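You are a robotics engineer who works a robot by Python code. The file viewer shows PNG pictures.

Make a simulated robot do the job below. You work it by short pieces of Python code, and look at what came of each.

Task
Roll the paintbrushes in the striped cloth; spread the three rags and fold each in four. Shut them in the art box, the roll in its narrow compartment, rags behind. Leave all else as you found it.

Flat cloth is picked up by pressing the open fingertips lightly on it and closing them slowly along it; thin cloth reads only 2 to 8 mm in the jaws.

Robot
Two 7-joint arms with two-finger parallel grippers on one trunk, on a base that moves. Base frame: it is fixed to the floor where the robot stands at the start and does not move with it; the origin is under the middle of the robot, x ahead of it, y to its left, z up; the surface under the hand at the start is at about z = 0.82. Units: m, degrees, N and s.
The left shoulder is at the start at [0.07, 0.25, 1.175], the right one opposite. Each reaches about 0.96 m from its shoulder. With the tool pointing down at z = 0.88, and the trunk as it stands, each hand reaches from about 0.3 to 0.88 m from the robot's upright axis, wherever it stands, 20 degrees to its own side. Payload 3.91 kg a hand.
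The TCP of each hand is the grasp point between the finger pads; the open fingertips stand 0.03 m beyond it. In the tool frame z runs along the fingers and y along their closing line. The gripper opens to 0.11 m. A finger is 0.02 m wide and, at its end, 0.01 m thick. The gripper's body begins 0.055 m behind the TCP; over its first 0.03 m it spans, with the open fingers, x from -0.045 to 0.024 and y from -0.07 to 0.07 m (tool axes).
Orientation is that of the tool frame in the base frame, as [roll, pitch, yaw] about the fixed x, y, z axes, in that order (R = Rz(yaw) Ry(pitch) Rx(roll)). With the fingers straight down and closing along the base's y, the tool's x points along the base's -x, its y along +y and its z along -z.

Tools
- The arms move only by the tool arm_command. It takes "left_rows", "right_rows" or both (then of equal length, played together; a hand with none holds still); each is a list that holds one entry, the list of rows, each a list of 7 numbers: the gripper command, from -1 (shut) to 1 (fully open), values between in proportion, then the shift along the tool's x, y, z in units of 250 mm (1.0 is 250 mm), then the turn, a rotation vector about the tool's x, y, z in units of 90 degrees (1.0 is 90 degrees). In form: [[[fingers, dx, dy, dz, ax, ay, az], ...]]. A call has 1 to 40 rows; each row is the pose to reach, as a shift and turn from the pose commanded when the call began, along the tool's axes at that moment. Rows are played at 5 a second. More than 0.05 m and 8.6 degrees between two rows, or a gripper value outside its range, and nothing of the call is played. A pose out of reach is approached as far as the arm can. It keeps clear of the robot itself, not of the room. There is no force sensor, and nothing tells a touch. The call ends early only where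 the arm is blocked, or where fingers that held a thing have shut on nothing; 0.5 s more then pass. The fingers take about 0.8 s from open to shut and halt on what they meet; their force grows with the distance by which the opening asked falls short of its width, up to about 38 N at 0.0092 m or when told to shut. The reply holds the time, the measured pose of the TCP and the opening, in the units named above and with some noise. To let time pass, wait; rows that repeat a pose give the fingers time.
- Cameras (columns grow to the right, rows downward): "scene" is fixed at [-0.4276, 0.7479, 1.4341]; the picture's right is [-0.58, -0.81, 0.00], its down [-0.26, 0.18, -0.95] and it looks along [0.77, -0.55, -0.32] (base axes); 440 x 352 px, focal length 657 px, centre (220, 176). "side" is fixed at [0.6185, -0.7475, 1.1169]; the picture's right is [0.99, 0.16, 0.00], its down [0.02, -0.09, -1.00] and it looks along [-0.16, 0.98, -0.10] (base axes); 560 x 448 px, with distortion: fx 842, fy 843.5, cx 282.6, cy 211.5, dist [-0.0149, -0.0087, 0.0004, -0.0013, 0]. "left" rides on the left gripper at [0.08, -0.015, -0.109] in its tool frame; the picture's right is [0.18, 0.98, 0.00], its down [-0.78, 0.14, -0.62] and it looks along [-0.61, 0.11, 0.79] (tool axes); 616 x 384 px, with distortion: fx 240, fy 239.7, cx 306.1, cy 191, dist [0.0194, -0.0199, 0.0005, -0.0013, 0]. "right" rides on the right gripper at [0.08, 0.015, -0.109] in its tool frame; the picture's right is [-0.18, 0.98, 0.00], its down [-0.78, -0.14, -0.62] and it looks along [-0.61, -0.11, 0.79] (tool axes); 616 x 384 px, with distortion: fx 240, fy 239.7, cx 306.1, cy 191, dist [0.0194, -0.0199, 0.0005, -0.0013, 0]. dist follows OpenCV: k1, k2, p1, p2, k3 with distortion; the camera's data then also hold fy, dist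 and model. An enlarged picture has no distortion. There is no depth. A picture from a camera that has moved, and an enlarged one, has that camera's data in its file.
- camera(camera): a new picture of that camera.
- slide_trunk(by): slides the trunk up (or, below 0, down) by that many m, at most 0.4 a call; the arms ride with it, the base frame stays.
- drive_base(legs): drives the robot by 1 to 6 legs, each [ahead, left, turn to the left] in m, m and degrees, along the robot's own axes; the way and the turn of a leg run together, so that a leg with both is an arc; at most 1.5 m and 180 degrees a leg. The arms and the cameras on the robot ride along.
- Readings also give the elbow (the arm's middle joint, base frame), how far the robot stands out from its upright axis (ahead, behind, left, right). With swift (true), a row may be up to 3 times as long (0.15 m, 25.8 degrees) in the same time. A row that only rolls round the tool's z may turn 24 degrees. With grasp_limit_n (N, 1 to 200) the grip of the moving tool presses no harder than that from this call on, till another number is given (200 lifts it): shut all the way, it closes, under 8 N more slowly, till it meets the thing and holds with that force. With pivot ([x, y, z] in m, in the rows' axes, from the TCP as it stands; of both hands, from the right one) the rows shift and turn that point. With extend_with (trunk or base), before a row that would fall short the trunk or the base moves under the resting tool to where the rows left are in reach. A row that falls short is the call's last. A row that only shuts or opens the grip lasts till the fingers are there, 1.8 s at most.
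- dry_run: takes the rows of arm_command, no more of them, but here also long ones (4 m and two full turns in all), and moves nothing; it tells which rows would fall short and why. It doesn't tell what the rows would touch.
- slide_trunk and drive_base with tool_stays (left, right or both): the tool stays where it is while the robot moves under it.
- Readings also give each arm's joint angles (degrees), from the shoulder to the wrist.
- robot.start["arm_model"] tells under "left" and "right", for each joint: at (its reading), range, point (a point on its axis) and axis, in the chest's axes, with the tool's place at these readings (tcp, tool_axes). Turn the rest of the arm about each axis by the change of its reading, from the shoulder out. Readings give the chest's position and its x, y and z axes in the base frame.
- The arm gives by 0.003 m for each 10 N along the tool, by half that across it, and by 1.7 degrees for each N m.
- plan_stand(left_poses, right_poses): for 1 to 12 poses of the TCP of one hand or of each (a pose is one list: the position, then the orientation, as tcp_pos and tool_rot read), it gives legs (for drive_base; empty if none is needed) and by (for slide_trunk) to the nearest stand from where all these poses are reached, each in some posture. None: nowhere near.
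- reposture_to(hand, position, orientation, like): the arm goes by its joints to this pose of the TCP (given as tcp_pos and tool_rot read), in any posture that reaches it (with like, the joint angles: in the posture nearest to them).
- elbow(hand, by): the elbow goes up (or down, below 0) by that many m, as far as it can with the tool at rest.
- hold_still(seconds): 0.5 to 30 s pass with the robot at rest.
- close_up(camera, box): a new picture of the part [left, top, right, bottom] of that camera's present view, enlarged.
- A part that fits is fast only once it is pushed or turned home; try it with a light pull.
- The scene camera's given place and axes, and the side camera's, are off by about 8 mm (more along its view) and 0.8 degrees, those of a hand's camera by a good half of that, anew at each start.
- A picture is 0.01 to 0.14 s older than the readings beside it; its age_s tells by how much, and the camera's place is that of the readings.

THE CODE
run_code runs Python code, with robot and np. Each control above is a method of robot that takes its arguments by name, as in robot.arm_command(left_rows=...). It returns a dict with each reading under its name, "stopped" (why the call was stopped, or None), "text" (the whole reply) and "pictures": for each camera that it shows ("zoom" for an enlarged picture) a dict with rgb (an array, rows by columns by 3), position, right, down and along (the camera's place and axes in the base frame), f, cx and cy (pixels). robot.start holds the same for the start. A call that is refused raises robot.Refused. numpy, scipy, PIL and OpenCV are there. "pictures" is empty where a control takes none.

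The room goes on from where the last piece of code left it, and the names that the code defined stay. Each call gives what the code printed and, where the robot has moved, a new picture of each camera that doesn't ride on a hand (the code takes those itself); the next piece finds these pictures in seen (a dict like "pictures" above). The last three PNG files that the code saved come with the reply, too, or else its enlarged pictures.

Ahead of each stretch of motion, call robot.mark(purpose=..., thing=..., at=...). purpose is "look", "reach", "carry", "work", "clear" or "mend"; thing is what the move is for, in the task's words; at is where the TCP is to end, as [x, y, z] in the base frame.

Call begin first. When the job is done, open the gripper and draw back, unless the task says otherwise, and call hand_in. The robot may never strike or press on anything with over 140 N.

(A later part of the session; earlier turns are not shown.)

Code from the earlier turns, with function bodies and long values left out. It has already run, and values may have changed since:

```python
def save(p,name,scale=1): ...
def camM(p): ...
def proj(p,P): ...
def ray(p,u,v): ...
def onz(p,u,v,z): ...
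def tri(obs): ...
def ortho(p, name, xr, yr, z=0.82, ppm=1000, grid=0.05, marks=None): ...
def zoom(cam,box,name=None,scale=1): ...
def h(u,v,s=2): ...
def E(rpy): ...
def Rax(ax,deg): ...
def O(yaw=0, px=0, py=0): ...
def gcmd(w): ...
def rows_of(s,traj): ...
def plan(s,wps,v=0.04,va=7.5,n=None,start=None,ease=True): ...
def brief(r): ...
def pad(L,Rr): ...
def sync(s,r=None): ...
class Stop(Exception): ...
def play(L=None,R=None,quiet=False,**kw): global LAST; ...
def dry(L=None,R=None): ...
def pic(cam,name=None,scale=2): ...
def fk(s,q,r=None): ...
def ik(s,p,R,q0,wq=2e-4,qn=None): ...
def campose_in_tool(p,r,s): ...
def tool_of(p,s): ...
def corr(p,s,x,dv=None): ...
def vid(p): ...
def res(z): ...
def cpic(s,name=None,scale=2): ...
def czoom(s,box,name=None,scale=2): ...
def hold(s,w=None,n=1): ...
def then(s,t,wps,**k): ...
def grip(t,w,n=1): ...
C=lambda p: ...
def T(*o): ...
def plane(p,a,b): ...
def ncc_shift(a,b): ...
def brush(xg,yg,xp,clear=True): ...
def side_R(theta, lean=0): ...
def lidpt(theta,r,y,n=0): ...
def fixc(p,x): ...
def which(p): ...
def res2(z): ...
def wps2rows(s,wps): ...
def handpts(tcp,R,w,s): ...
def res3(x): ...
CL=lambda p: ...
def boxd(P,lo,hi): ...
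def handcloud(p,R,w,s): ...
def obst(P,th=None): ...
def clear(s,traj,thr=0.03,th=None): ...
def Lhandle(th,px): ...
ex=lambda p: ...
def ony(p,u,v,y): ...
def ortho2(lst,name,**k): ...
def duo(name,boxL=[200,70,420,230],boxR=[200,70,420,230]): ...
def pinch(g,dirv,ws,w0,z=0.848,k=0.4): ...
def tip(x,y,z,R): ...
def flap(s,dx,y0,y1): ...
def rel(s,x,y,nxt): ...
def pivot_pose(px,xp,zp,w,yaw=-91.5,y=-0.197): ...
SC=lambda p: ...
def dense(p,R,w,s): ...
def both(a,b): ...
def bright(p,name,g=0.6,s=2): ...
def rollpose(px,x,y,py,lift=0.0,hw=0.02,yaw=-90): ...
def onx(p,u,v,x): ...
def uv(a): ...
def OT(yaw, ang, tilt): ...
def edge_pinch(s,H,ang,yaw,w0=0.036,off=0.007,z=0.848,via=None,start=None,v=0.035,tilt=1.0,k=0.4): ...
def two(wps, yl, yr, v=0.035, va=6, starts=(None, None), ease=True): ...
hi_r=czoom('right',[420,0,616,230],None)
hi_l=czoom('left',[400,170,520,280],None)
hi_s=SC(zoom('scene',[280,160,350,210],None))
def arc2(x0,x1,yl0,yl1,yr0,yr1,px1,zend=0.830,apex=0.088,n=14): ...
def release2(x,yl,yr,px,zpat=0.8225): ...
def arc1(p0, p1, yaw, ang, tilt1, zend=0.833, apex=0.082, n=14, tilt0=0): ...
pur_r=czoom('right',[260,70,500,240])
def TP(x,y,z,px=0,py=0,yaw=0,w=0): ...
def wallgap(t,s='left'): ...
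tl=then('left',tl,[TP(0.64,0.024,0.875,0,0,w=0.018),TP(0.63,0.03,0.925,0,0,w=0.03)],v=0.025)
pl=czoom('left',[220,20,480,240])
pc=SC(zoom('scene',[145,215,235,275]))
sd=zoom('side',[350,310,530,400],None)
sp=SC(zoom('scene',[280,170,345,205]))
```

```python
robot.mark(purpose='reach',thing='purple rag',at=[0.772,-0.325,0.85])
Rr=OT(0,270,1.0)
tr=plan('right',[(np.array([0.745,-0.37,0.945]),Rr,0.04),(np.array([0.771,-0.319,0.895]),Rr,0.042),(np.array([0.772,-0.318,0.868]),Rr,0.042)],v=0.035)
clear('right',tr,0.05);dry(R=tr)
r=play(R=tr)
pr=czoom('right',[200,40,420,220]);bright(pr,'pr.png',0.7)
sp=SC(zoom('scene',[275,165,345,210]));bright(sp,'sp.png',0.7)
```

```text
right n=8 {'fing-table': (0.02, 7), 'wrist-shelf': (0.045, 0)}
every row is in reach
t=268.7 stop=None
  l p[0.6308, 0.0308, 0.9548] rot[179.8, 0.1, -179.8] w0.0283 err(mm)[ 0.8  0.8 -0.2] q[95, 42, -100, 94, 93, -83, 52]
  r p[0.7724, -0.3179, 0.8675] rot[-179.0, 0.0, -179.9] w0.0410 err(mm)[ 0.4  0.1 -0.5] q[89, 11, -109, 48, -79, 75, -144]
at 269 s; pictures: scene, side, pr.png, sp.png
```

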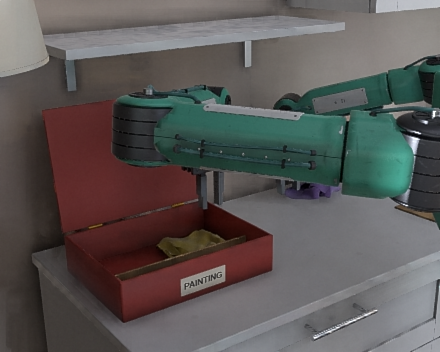

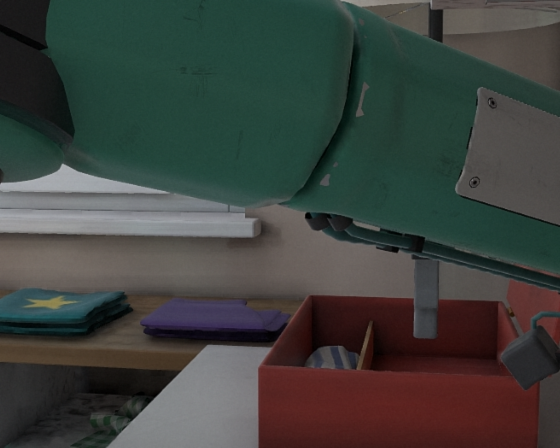

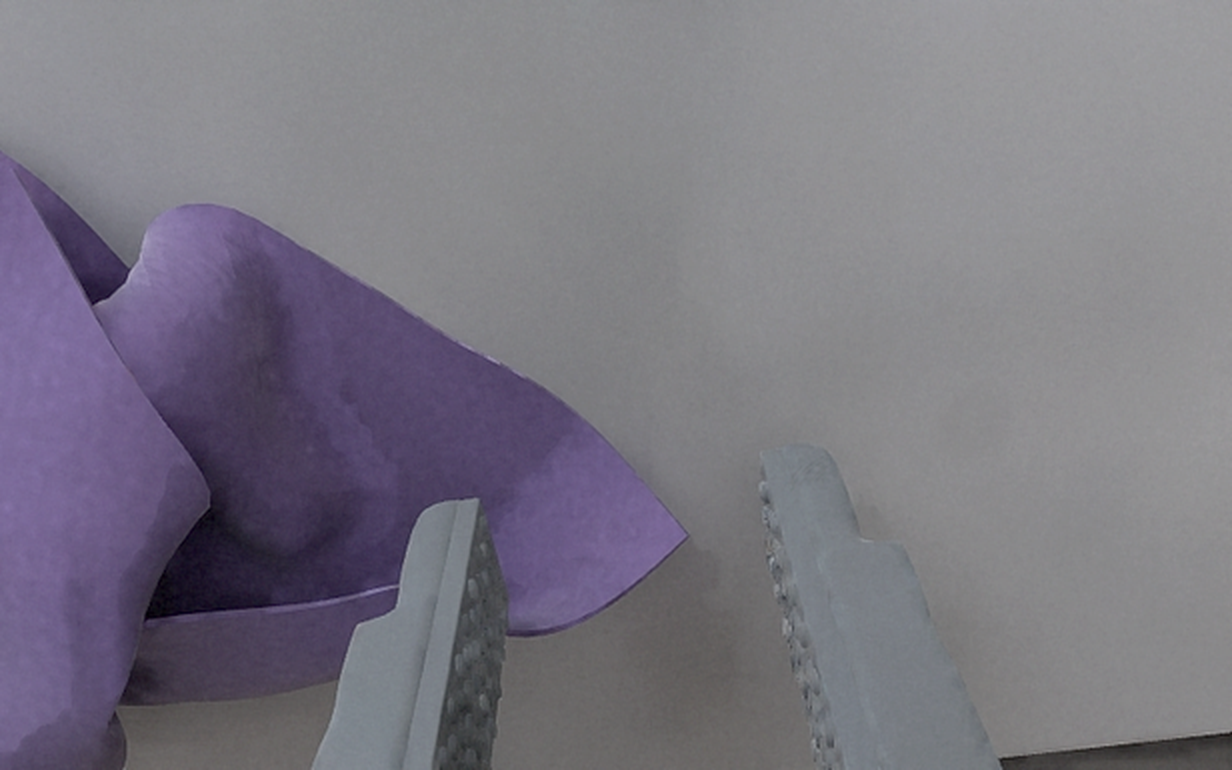

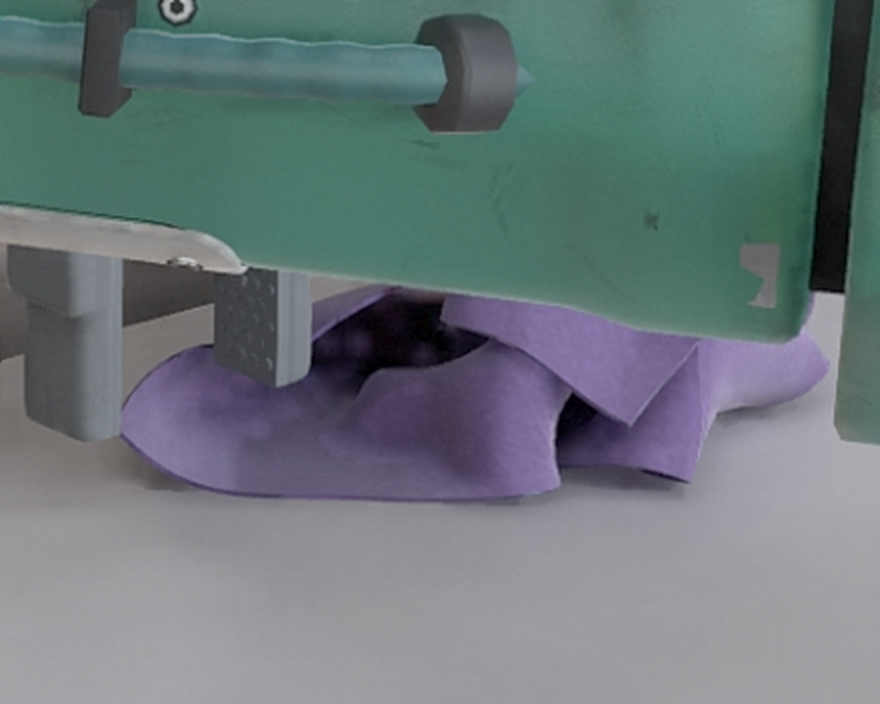

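```python
g=np.array([0.772,-0.3195,0]);d=uv(270)
tr=[(np.array([g[0],g[1],z]),Rr,0.042) for z in (0.858,0.851,0.848)]
tr+=[(p,Rr,w) for p,_,w in pinch(g,d,[0.036,0.031,0.026,0.021,0.016,0.011,0],0.042,0.848)]
r=play(R=tr,grasp_limit_n=25)
pr=czoom('right',[200,40,420,220]);bright(pr,'pr.png',0.7)
```

```text
t=270.9 stop=None
  l p[0.6306, 0.0308, 0.9548] rot[179.8, 0.1, -179.8] w0.0283 err(mm)[ 0.6  0.8 -0.2] q[95, 42, -100, 94, 93, -83, 52]
  r p[0.7725, -0.3336, 0.8493] rot[-178.9, -0.1, -179.8] w0.0025 err(mm)[0.5 1.1 1.3] q[87, 12, -109, 48, -80, 74, -145]
at 271 s; pictures: scene, side, pr.png
```

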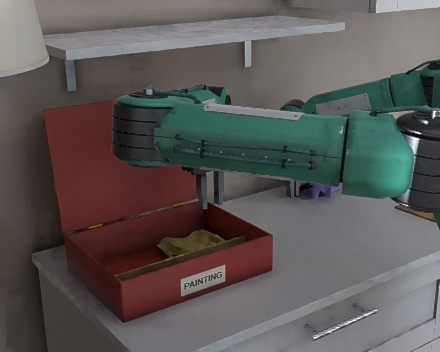

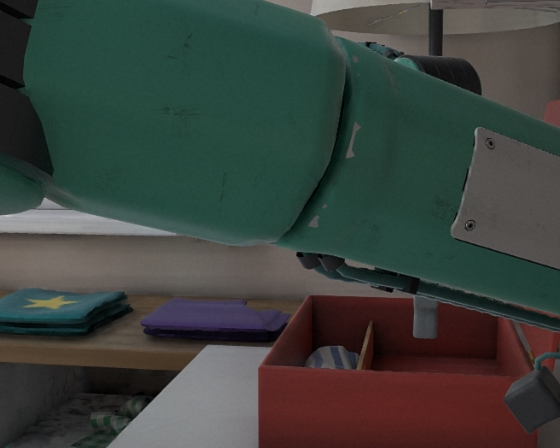

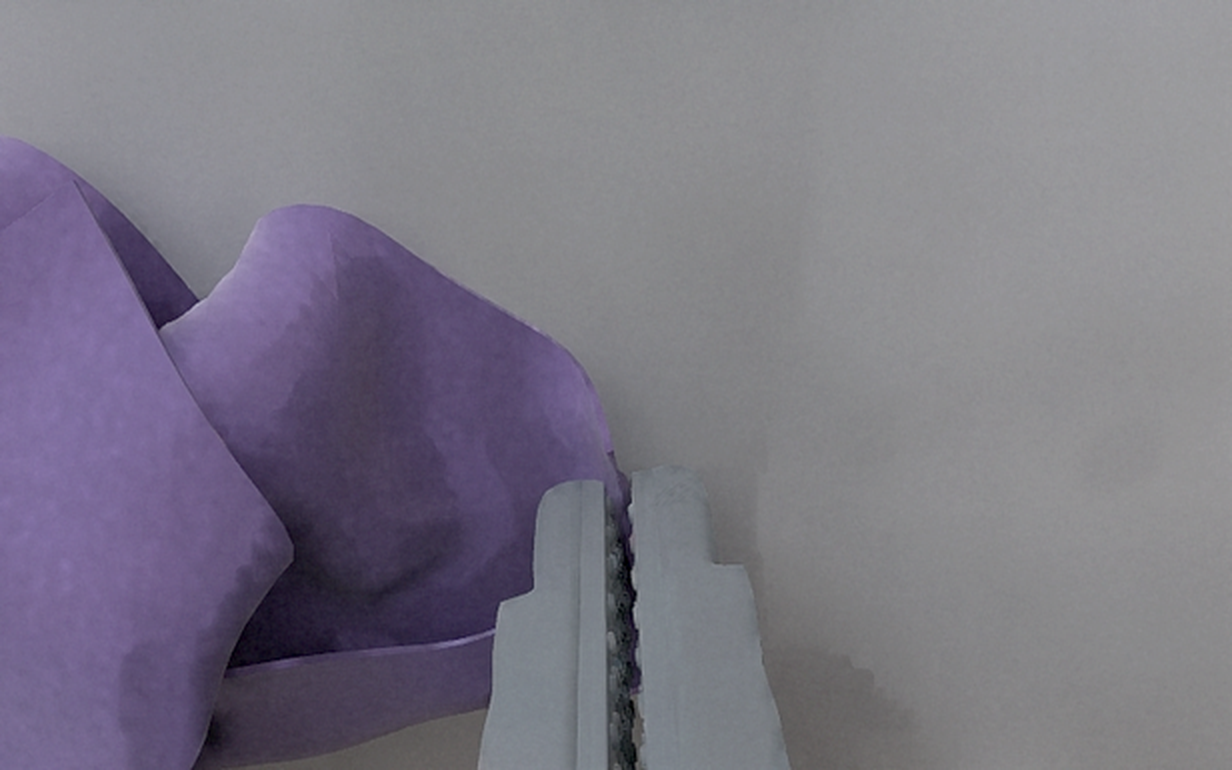

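```python
robot.mark(purpose='work',thing='purple rag',at=[0.44,-0.17,0.875])
tr=plan('right',[(np.array([0.745,-0.322,0.915]),O(3),0),(np.array([0.645,-0.295,0.972]),O(18),0),(np.array([0.53,-0.235,0.935]),O(34),0),(np.array([0.44,-0.17,0.875]),O(42),0)],v=0.03)
clear('right',tr,0.05);both(hold('left'),tr);rr=dry(R=tr)
assert 'every row' in rr['text']
r=play(R=tr,grasp_limit_n=25)
pr=cpic('right');bright(pr,'pr.png',0.7)
pl=cpic('left');bright(pl,'pl.png',0.7)
pc=SC(zoom('scene',[240,170,430,300],'pc.png',2))
```

```text
right n=17 {'fing-table': (0.015, 0), 'wrist-shelf': (0.033, 6)}
hands (0.132, 'cam', 'wrist', 16)
every row is in reach
t=274.9 stop=None
  l p[0.6308, 0.0309, 0.9547] rot[179.8, 0.1, -179.8] w0.0283 err(mm)[ 0.8  0.9 -0.3] q[94, 42, -100, 94, 92, -83, 51]
  r p[0.4392, -0.1702, 0.875] rot[179.8, 0.2, -137.9] w0.0027 err(mm)[-0.8 -0.2  0. ] q[95, 12, -111, 111, -93, 69, -124]
at 275 s; pictures: scene, side, pr.png, pl.png, pc.png
```

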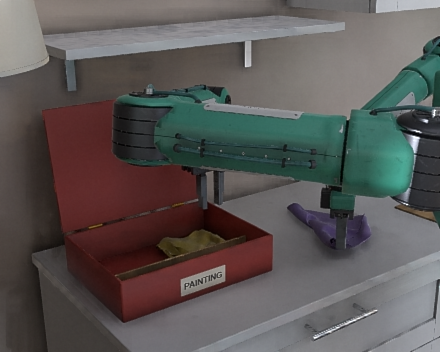

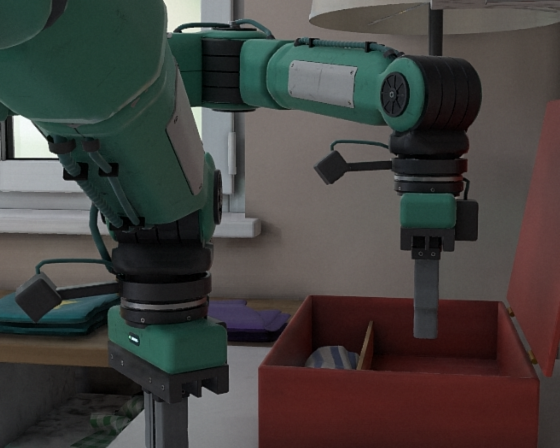

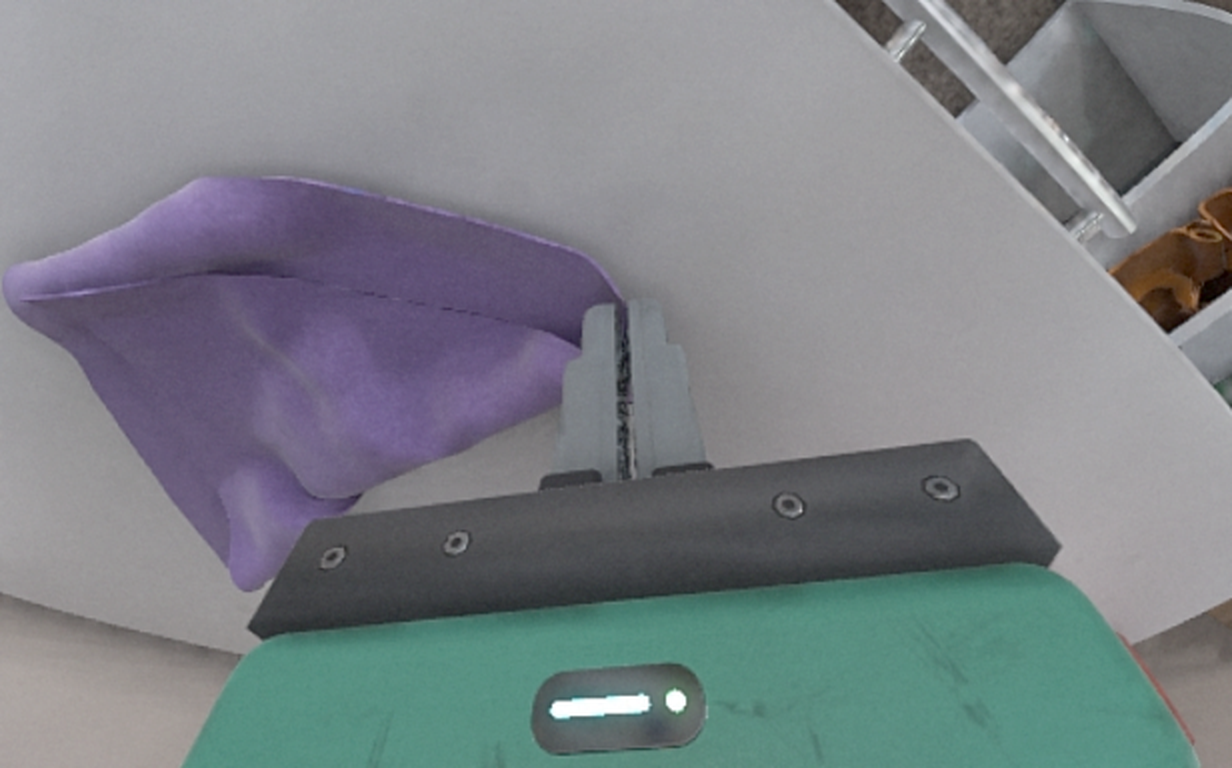

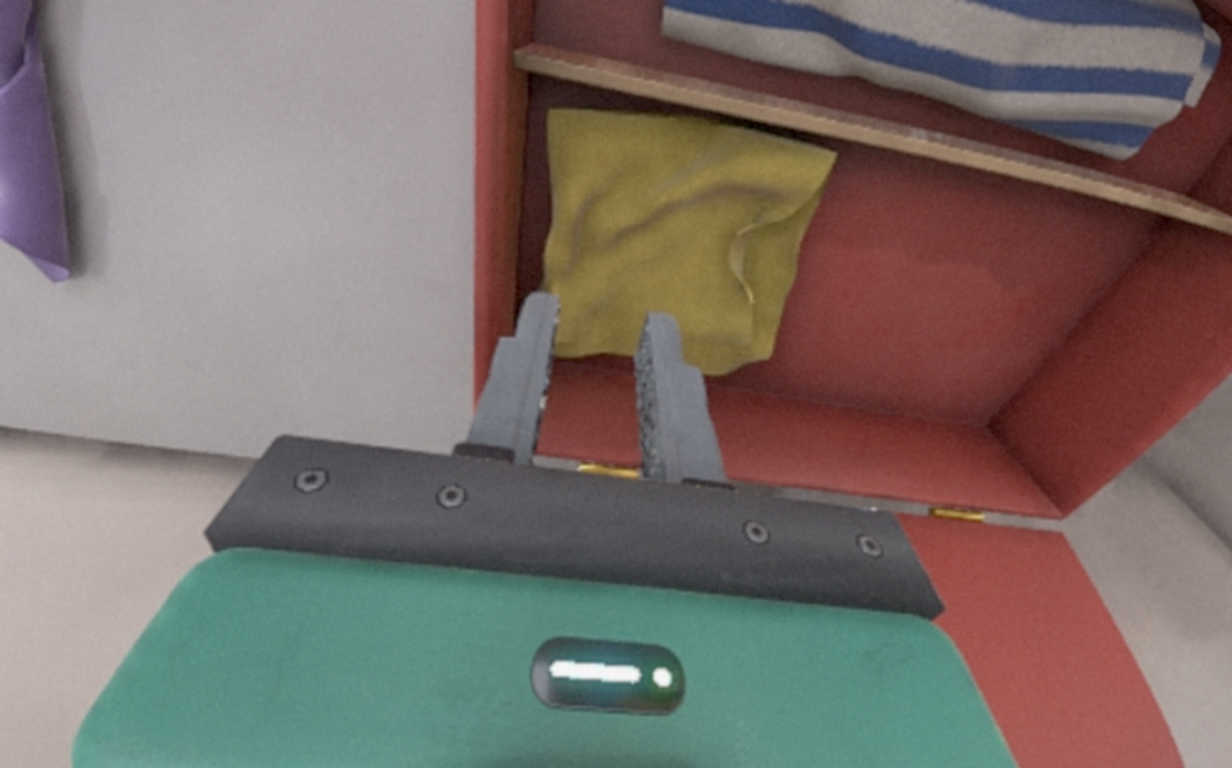

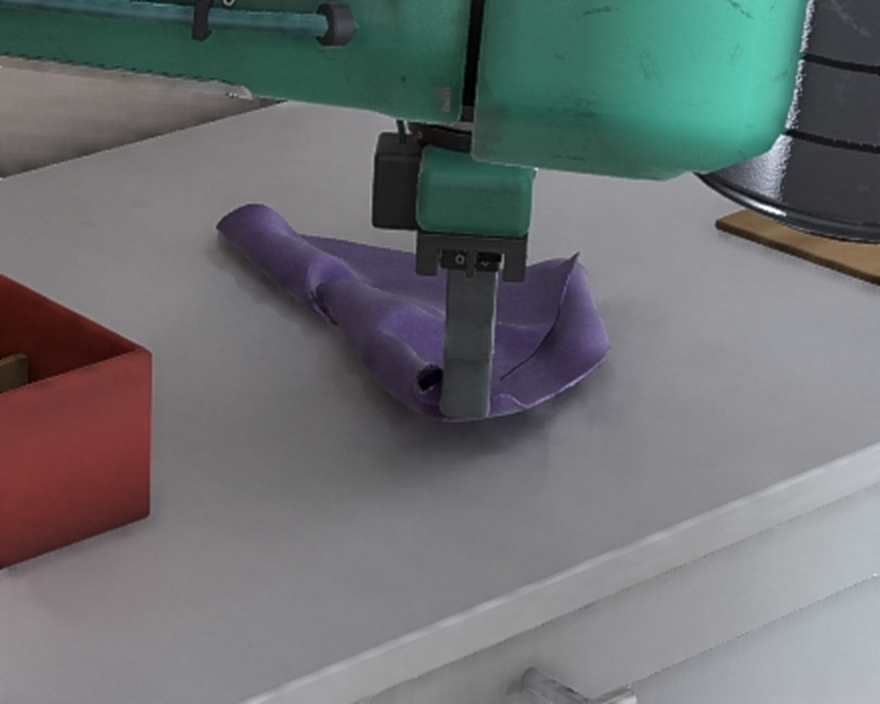

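```python
z1=czoom('right',[0,70,320,300]);bright(z1,'z1.png',0.65)
z2=SC(zoom('scene',[280,190,380,260]));bright(z2,'z2.png',0.6)
z3=czoom('left',[0,0,80,150]);bright(z3,'z3.png',0.6)
```

```text
at 275 s; pictures: z1.png, z2.png, z3.png
```

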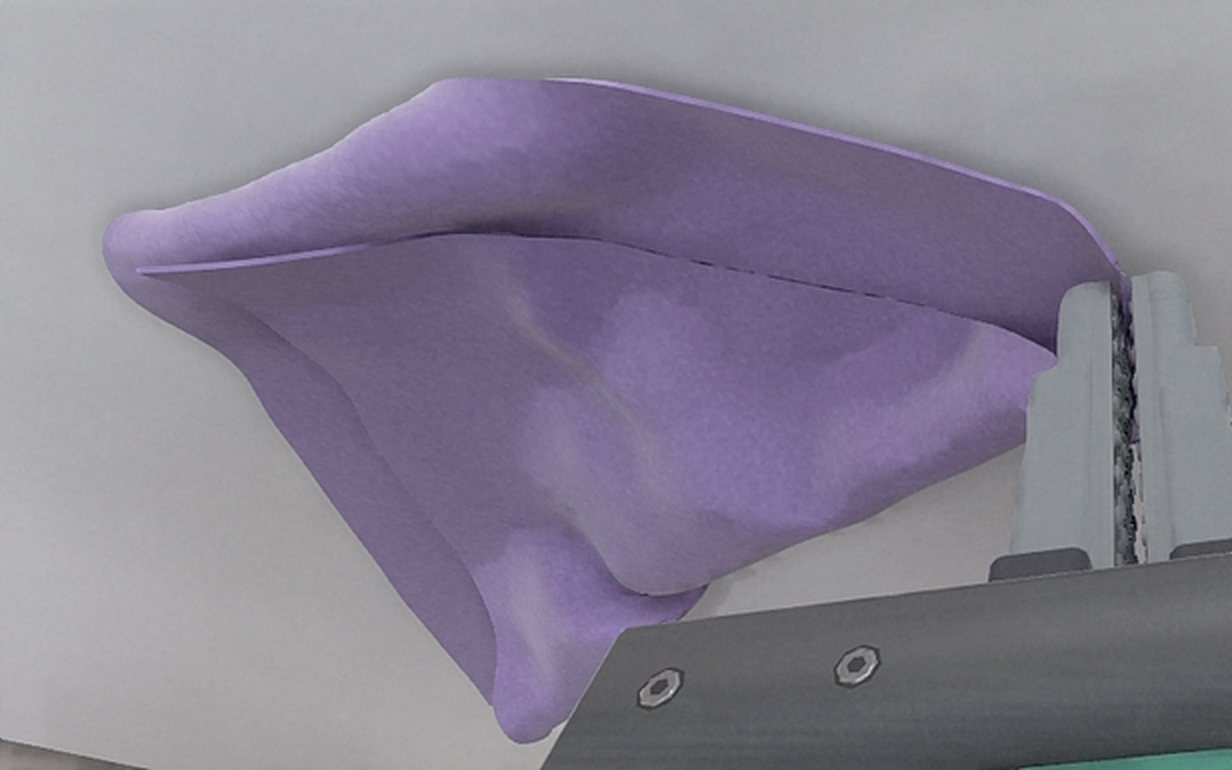

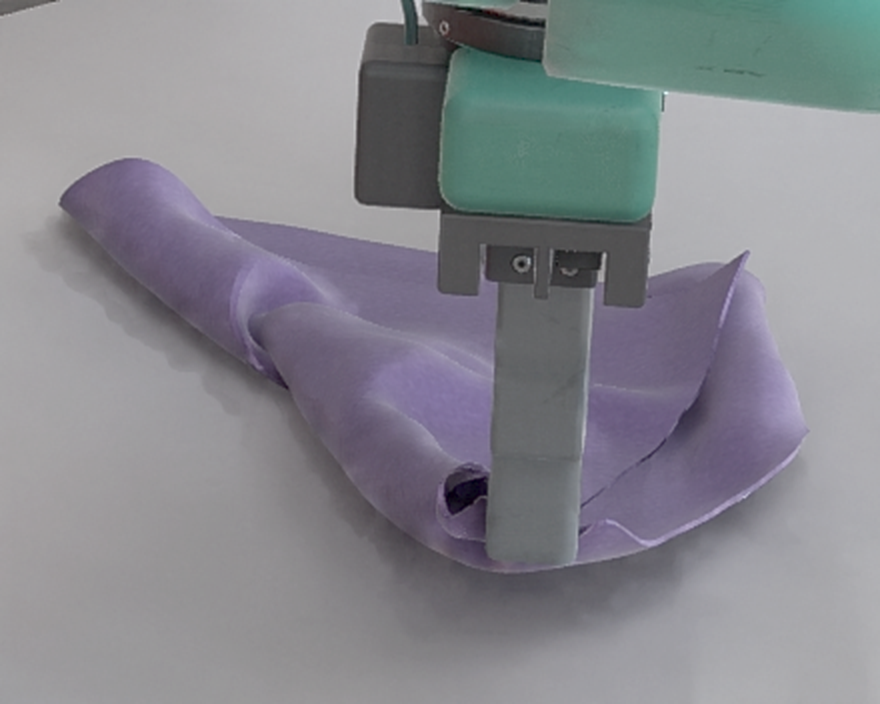

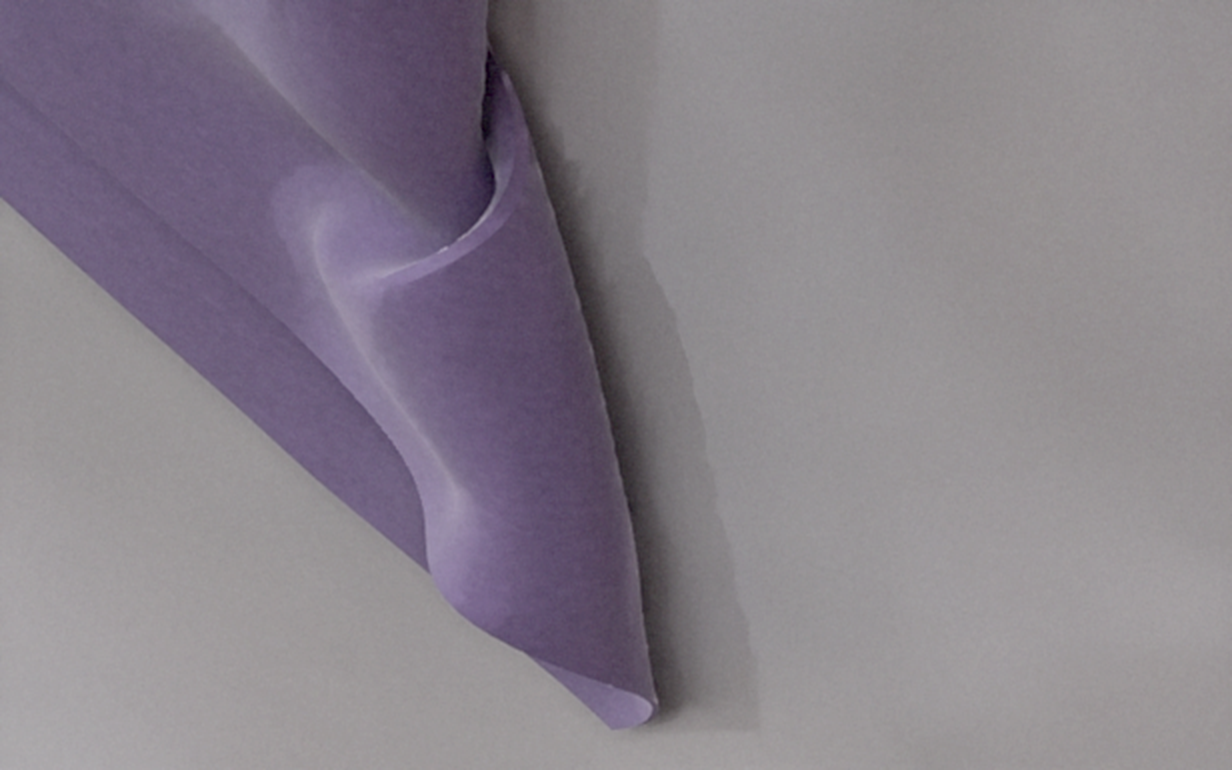

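```python
print('P2',tri([(z1,*h(138,270)),(z2,*h(747,251))]))
def curve_match(pa,pts,pb,poly):
    # for each point in pa find the 3D point on its ray closest to polyline poly in pb (display px)
    poly=np.array([h(*q) for q in poly]);dn=np.concatenate([np.linspace(poly[i],poly[i+1],60) for i in range(len(poly)-1)])
    out=[]
    for q in pts:
        best=min(((tri([(pa,*h(*q)),(pb,*b_)])) for b_ in dn),key=lambda t:t[1][0])
        out.append(best[0]);print(q,best[0].round(4),round(best[1][0],4))
    return out
print('hem to P1');_=curve_match(z1,[(250,262),(370,243),(480,233),(600,240),(800,283)],z2,[(747,251),(725,310),(700,390),(660,445),(585,505)])
print('hem to P4');_=curve_match(z1,[(240,305),(300,350),(350,400)],z2,[(747,251),(700,280),(650,297),(590,300)])
print('roll top');print(onz(z1,*h(105,245),0.835).round(3),onz(z1,*h(445,80),0.821).round(3),onz(z2,*h(808,432),0.821).round(3),onz(z2,*h(62,205),0.822).round(3))
ortho2([(z1,(0.40,0.72),(-0.44,-0.12)),(z2,(0.40,0.72),(-0.44,-0.12))],'o.png',z=0.828,ppm=2200,grid=0.05)
```

```text
P2 (array([ 0.52429072, -0.33536977,  0.85212805]), [0.0004334646074876412, 0.0004334646074875566])
hem to P1
(250, 262) [ 0.5082 -0.3149  0.8557] 0.0
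(370, 243) [ 0.5902 -0.3601  0.7531] 0.0
(480, 233) [ 0.492  -0.2871  0.842 ] 0.0
(600, 240) [ 0.5006 -0.2755  0.8172] 0.0
(800, 283) [ 0.4317 -0.2258  0.8968] 0.0
hem to P4
(240, 305) [ 0.5412 -0.3312  0.8374] 0.0
(300, 350) [ 0.5581 -0.3262  0.8293] 0.0
(350, 400) [ 0.5587 -0.3121  0.8344] 0.0025
roll top
[ 0.541 -0.356  0.835] [ 0.477 -0.307  0.821] [ 0.481 -0.314  0.821] [ 0.713 -0.262  0.822]
at 275 s; pictures: o.png
```

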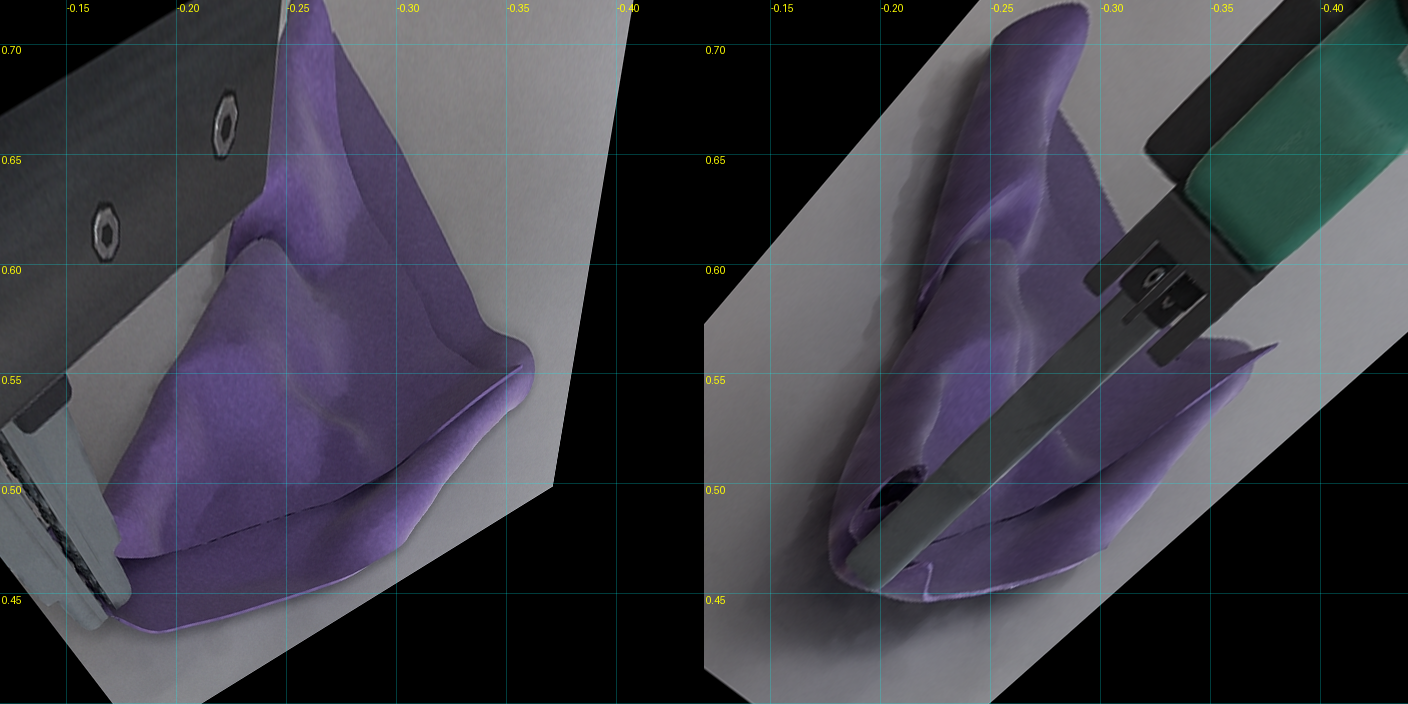

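```python
robot.mark(purpose='work',thing='purple rag',at=[0.425,-0.155,0.858])
Ra=OT(42,312,12);Rb=OT(42,312,5)
tr=plan('right',[(tip(0.432,-0.162,0.828,Ra),Ra,0)],v=0.012,va=6,ease=False)
tr+=[(tip(0.426,-0.155,0.830,Ra),Ra,0.018),(tip(0.416,-0.144,0.831,Rb),Rb,0.02)]
r=play(R=tr,grasp_limit_n=25,quiet=True)
robot.mark(purpose='reach',thing='purple rag',at=[0.52,-0.335,0.865])
Rh=OT(-40,50,20)
tr=plan('right',[(np.array([0.412,-0.145,0.90]),O(38),0.03),(np.array([0.45,-0.25,0.935]),O(0),0.04),(tip(0.512,-0.342,0.885,Rh),Rh,0.04)],v=0.04)
clear('right',tr,0.04);rr=dry(R=tr)
assert 'every row' in rr['text']
r=play(R=tr)
pr=cpic('right');bright(pr,'pr.png',0.7)
z1=czoom('right',[220,50,420,210]);bright(z1,'z1.png',0.65)
z2=SC(zoom('scene',[280,190,390,270]));bright(z2,'z2.png',0.6)
```

```text
right n=14 {'fing-table': (0.033, 0)}
every row is in reach
t=279.5 stop=None
  l p[0.6308, 0.03, 0.9548] rot[179.8, 0.1, -179.8] w0.0283 err(mm)[ 0.8  0.  -0.2] q[94, 42, -100, 94, 92, -83, 51]
  r p[0.5056, -0.3511, 0.9131] rot[159.9, 0.0, 140.1] w0.0384 err(mm)[ 0.2 -1.2 -0.1] q[96, 49, -111, 124, -106, 56, -61]
at 279 s; pictures: scene, side, pr.png, z1.png, z2.png
```

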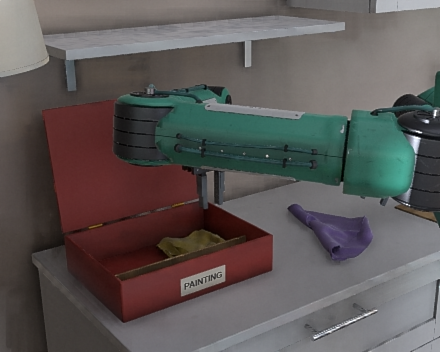

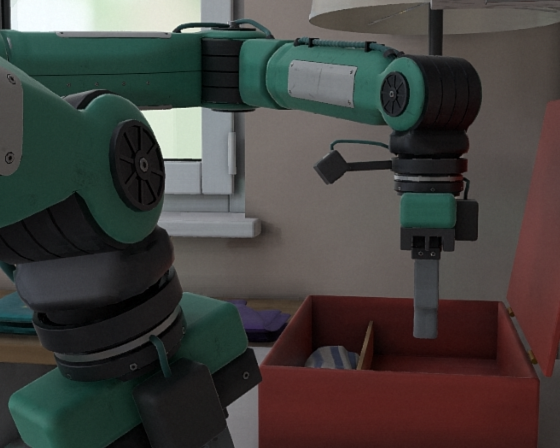

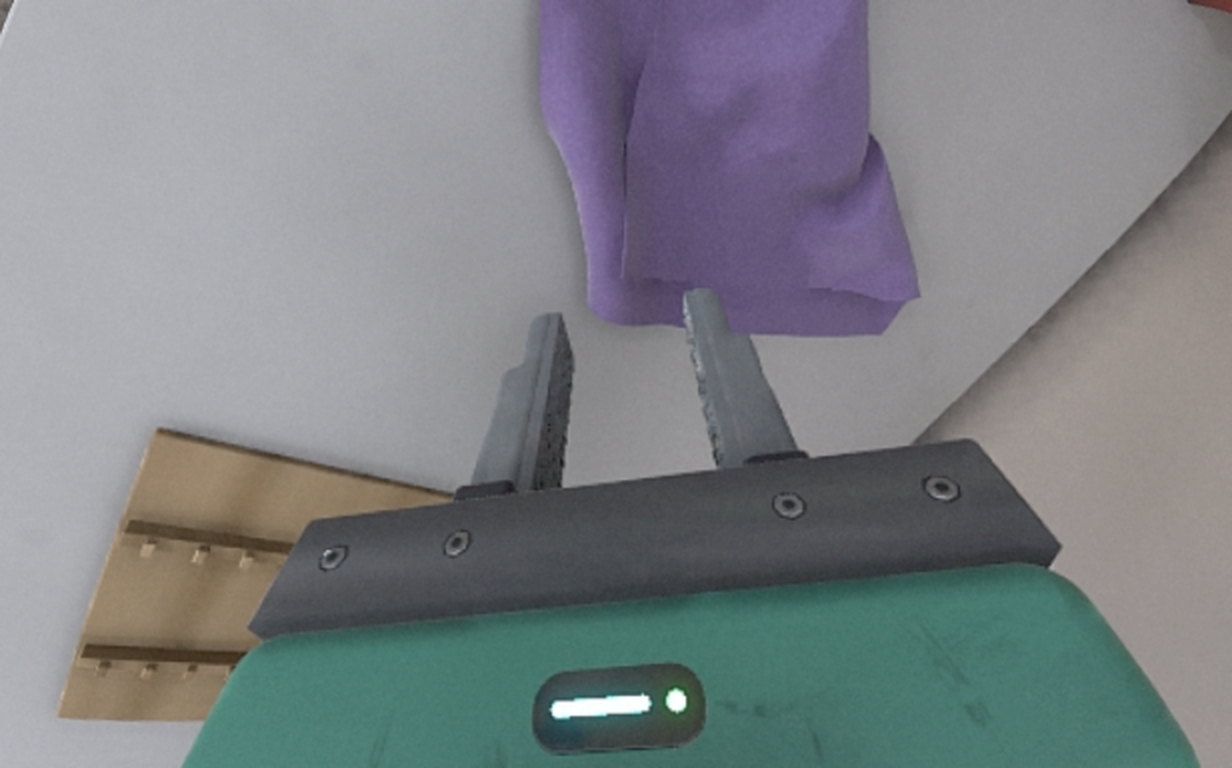

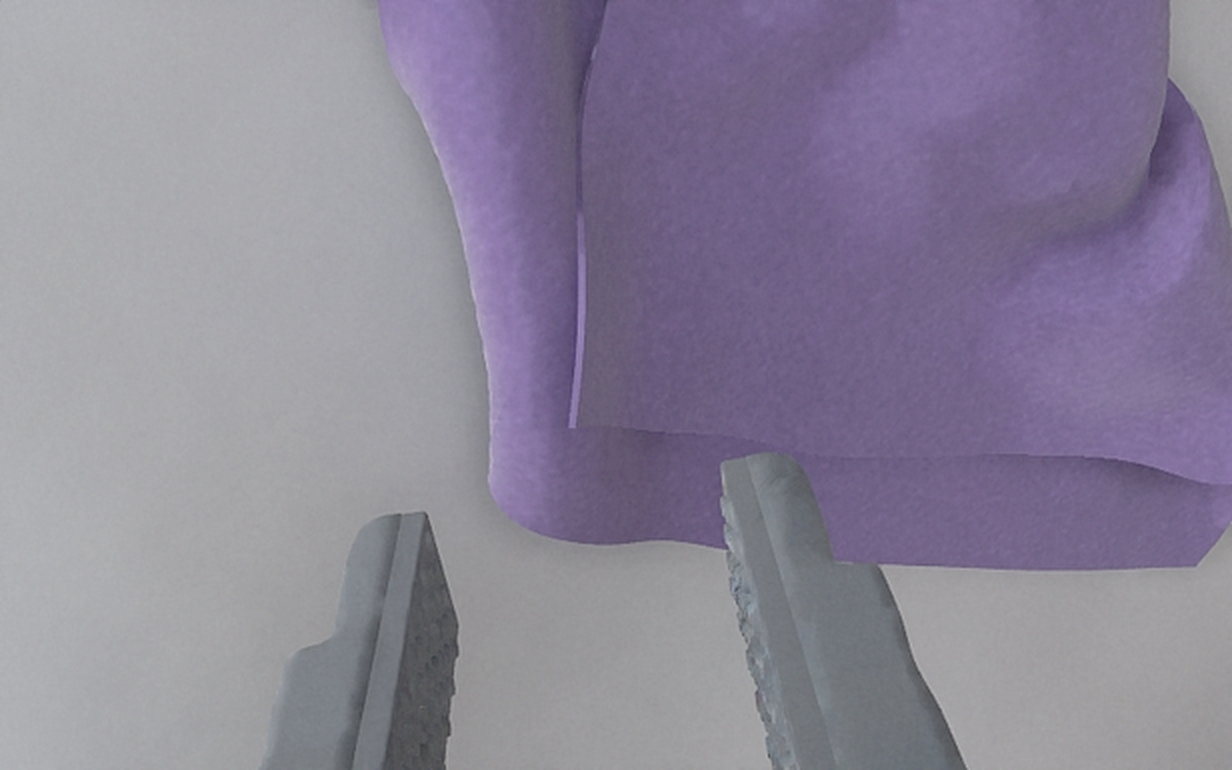

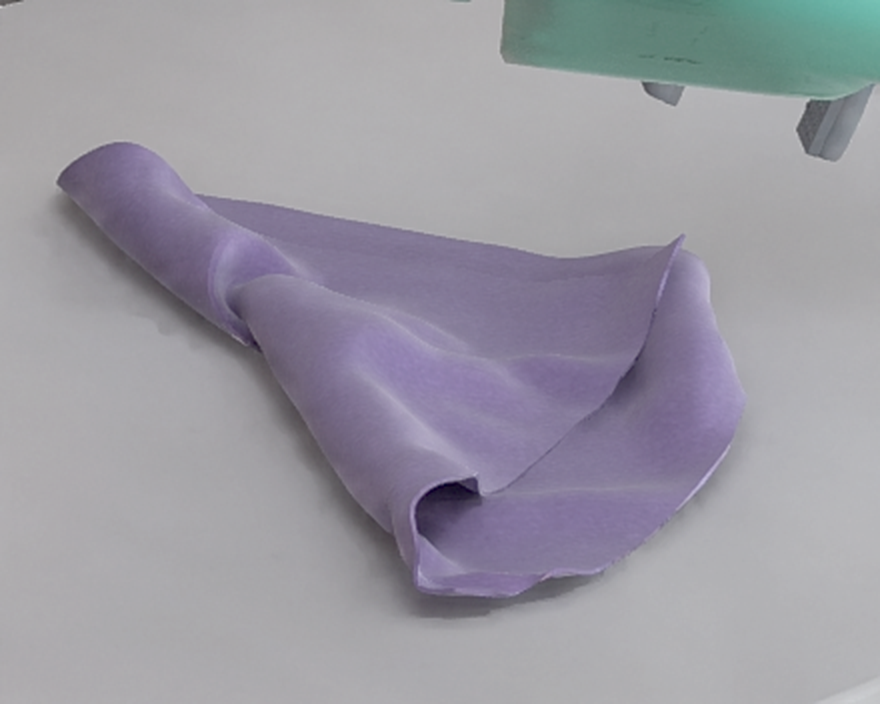

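```python
print('P2',tri([(z1,*h(573,428)),(z2,*h(683,235))]))
print('hem to P1');_=curve_match(z1,[(580,330),(582,220),(583,120),(600,40)],z2,[(683,235),(662,285),(640,350),(605,402),(550,450),(490,493)])
print('roll outer');_=curve_match(z1,[(490,480),(478,310),(440,160)],z2,[(690,250),(710,285),(725,350),(745,400)])
print('roll top end',curve_match(z1,[(540,535)],z2,[(620,250),(660,246),(690,250),(708,275)]))
for z in (0.825,0.835): print(onz(z1,*h(700,433),z).round(4),onz(z1,*h(800,452),z).round(4))
print('P1',onz(z2,*h(418,583),0.83).round(4))
```

```text
P2 (array([ 0.5210876 , -0.33358114,  0.84899515]), [0.0005438615374796511, 0.0005438615374798013])
hem to P1
(580, 330) [ 0.5087 -0.3201  0.8559] 0.0
(582, 220) [ 0.5041 -0.3072  0.8441] 0.0
(583, 120) [ 0.5064 -0.293   0.8163] 0.0
(600, 40) [ 0.4886 -0.2879  0.8497] 0.0
roll outer
(490, 480) [ 0.5259 -0.3517  0.8281] 0.0
(478, 310) [ 0.5021 -0.3277  0.8355] 0.0
(440, 160) [ 0.4847 -0.3131  0.832 ] 0.0
(540, 535) [ 0.5385 -0.3547  0.8332] 0.0
roll top end [array([ 0.53850067, -0.35465592,  0.83321008])]
[ 0.559  -0.3223  0.825 ] [ 0.5818 -0.3133  0.825 ]
[ 0.5521 -0.3221  0.835 ] [ 0.5737 -0.3135  0.835 ]
P1 [ 0.4306 -0.1399  0.83  ]
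at 279 s; pictures: none, as the robot has not moved
```

```python
d=uv(33);H=np.array([0.5145,-0.3235,0]);Rr=OT(-57,33,6)
def at_(s,z,w): q=H+d*s;return (tip(q[0],q[1],z,Rr),Rr,w)
tr=plan('right',[at_(0.006,0.862,0.03),at_(0.0095,0.8345,0.03)],v=0.02,va=6)
r=play(R=tr,grasp_limit_n=25)
z1=czoom('right',[220,50,420,210]);bright(z1,'z1.png',0.65)
z2=SC(zoom('scene',[330,195,390,245]));bright(z2,'z2.png',0.6)
```

```text
t=281.4 stop=None
  l p[0.6307, 0.0304, 0.9546] rot[179.8, 0.1, -179.8] w0.0283 err(mm)[ 0.7  0.4 -0.4] q[94, 42, -100, 94, 92, -83, 51]
  r p[0.5198, -0.3205, 0.8645] rot[174.2, -0.1, 123.2] w0.0300 err(mm)[-0.  -0.5  0.2] q[93, 35, -112, 113, -100, 66, -44]
at 281 s; pictures: scene, side, z1.png, z2.png
```

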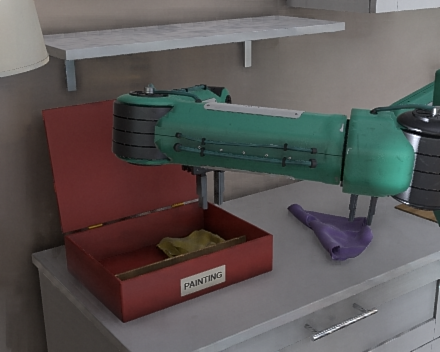

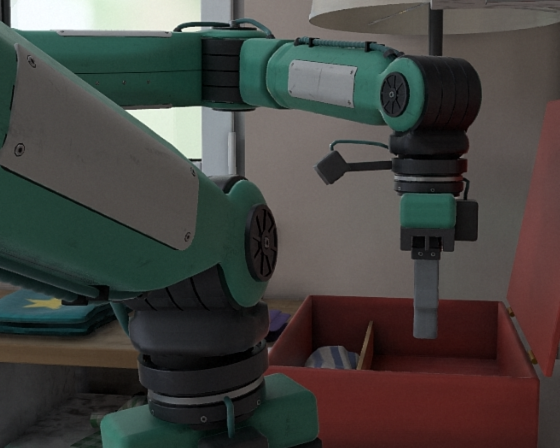

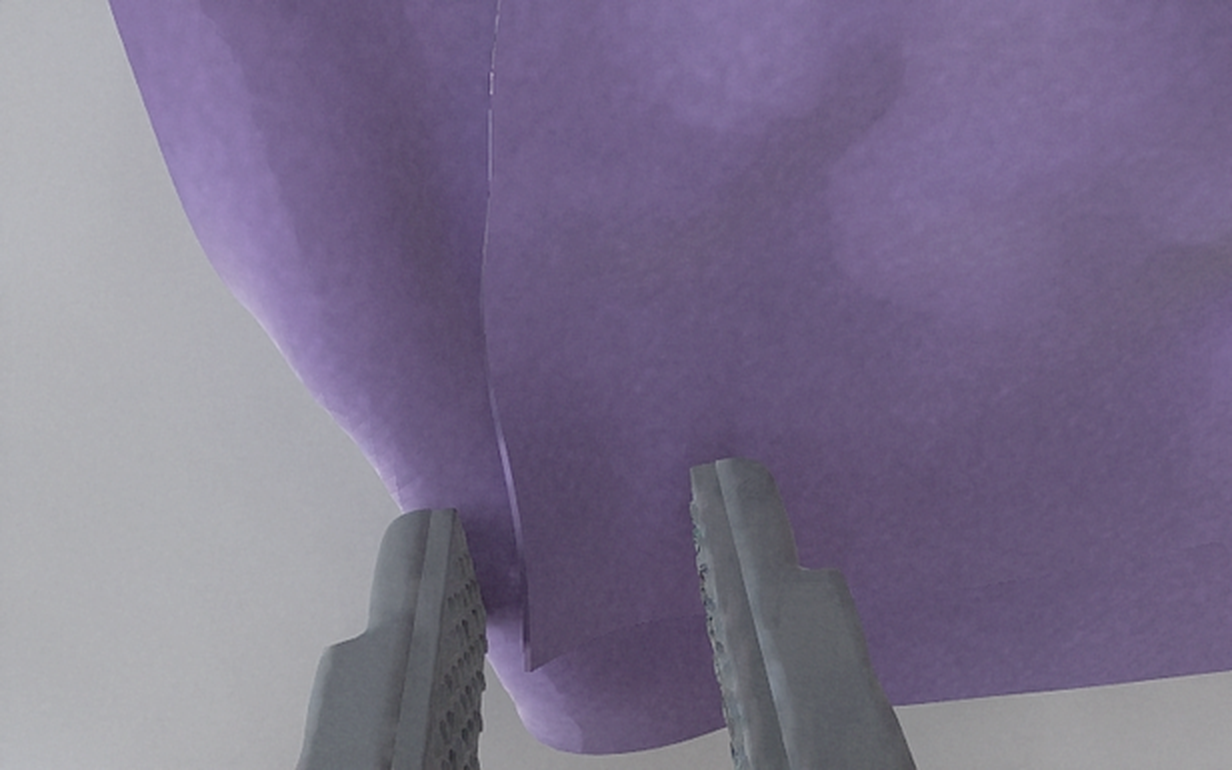

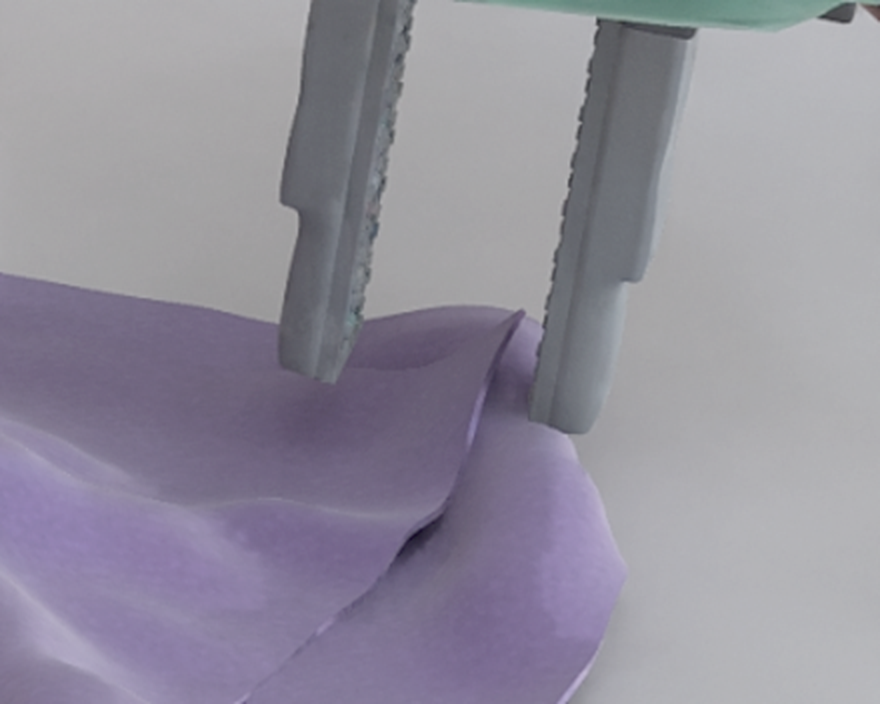

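```python
tr=[at_(0.0105,0.8295,0.030),at_(0.0095,0.8285,0.025),at_(0.008,0.8285,0.020),at_(0.0065,0.8288,0.015),at_(0.005,0.829,0.011),at_(0.004,0.8295,0.0)]
r=play(R=tr,grasp_limit_n=25)
z1=czoom('right',[220,50,420,210]);bright(z1,'z1.png',0.65)
z2=SC(zoom('scene',[330,195,390,245]));bright(z2,'z2.png',0.6)
```

```text
t=283.7 stop=None
  l p[0.6307, 0.0303, 0.9547] rot[179.8, 0.1, -179.8] w0.0283 err(mm)[ 0.7  0.3 -0.3] q[94, 42, -100, 94, 92, -83, 51]
  r p[0.5149, -0.3226, 0.8585] rot[174.1, 0.2, 122.9] w0.0019 err(mm)[-0.3  0.4 -0.8] q[93, 36, -113, 113, -102, 66, -42]
at 284 s; pictures: scene, side, z1.png, z2.png
```

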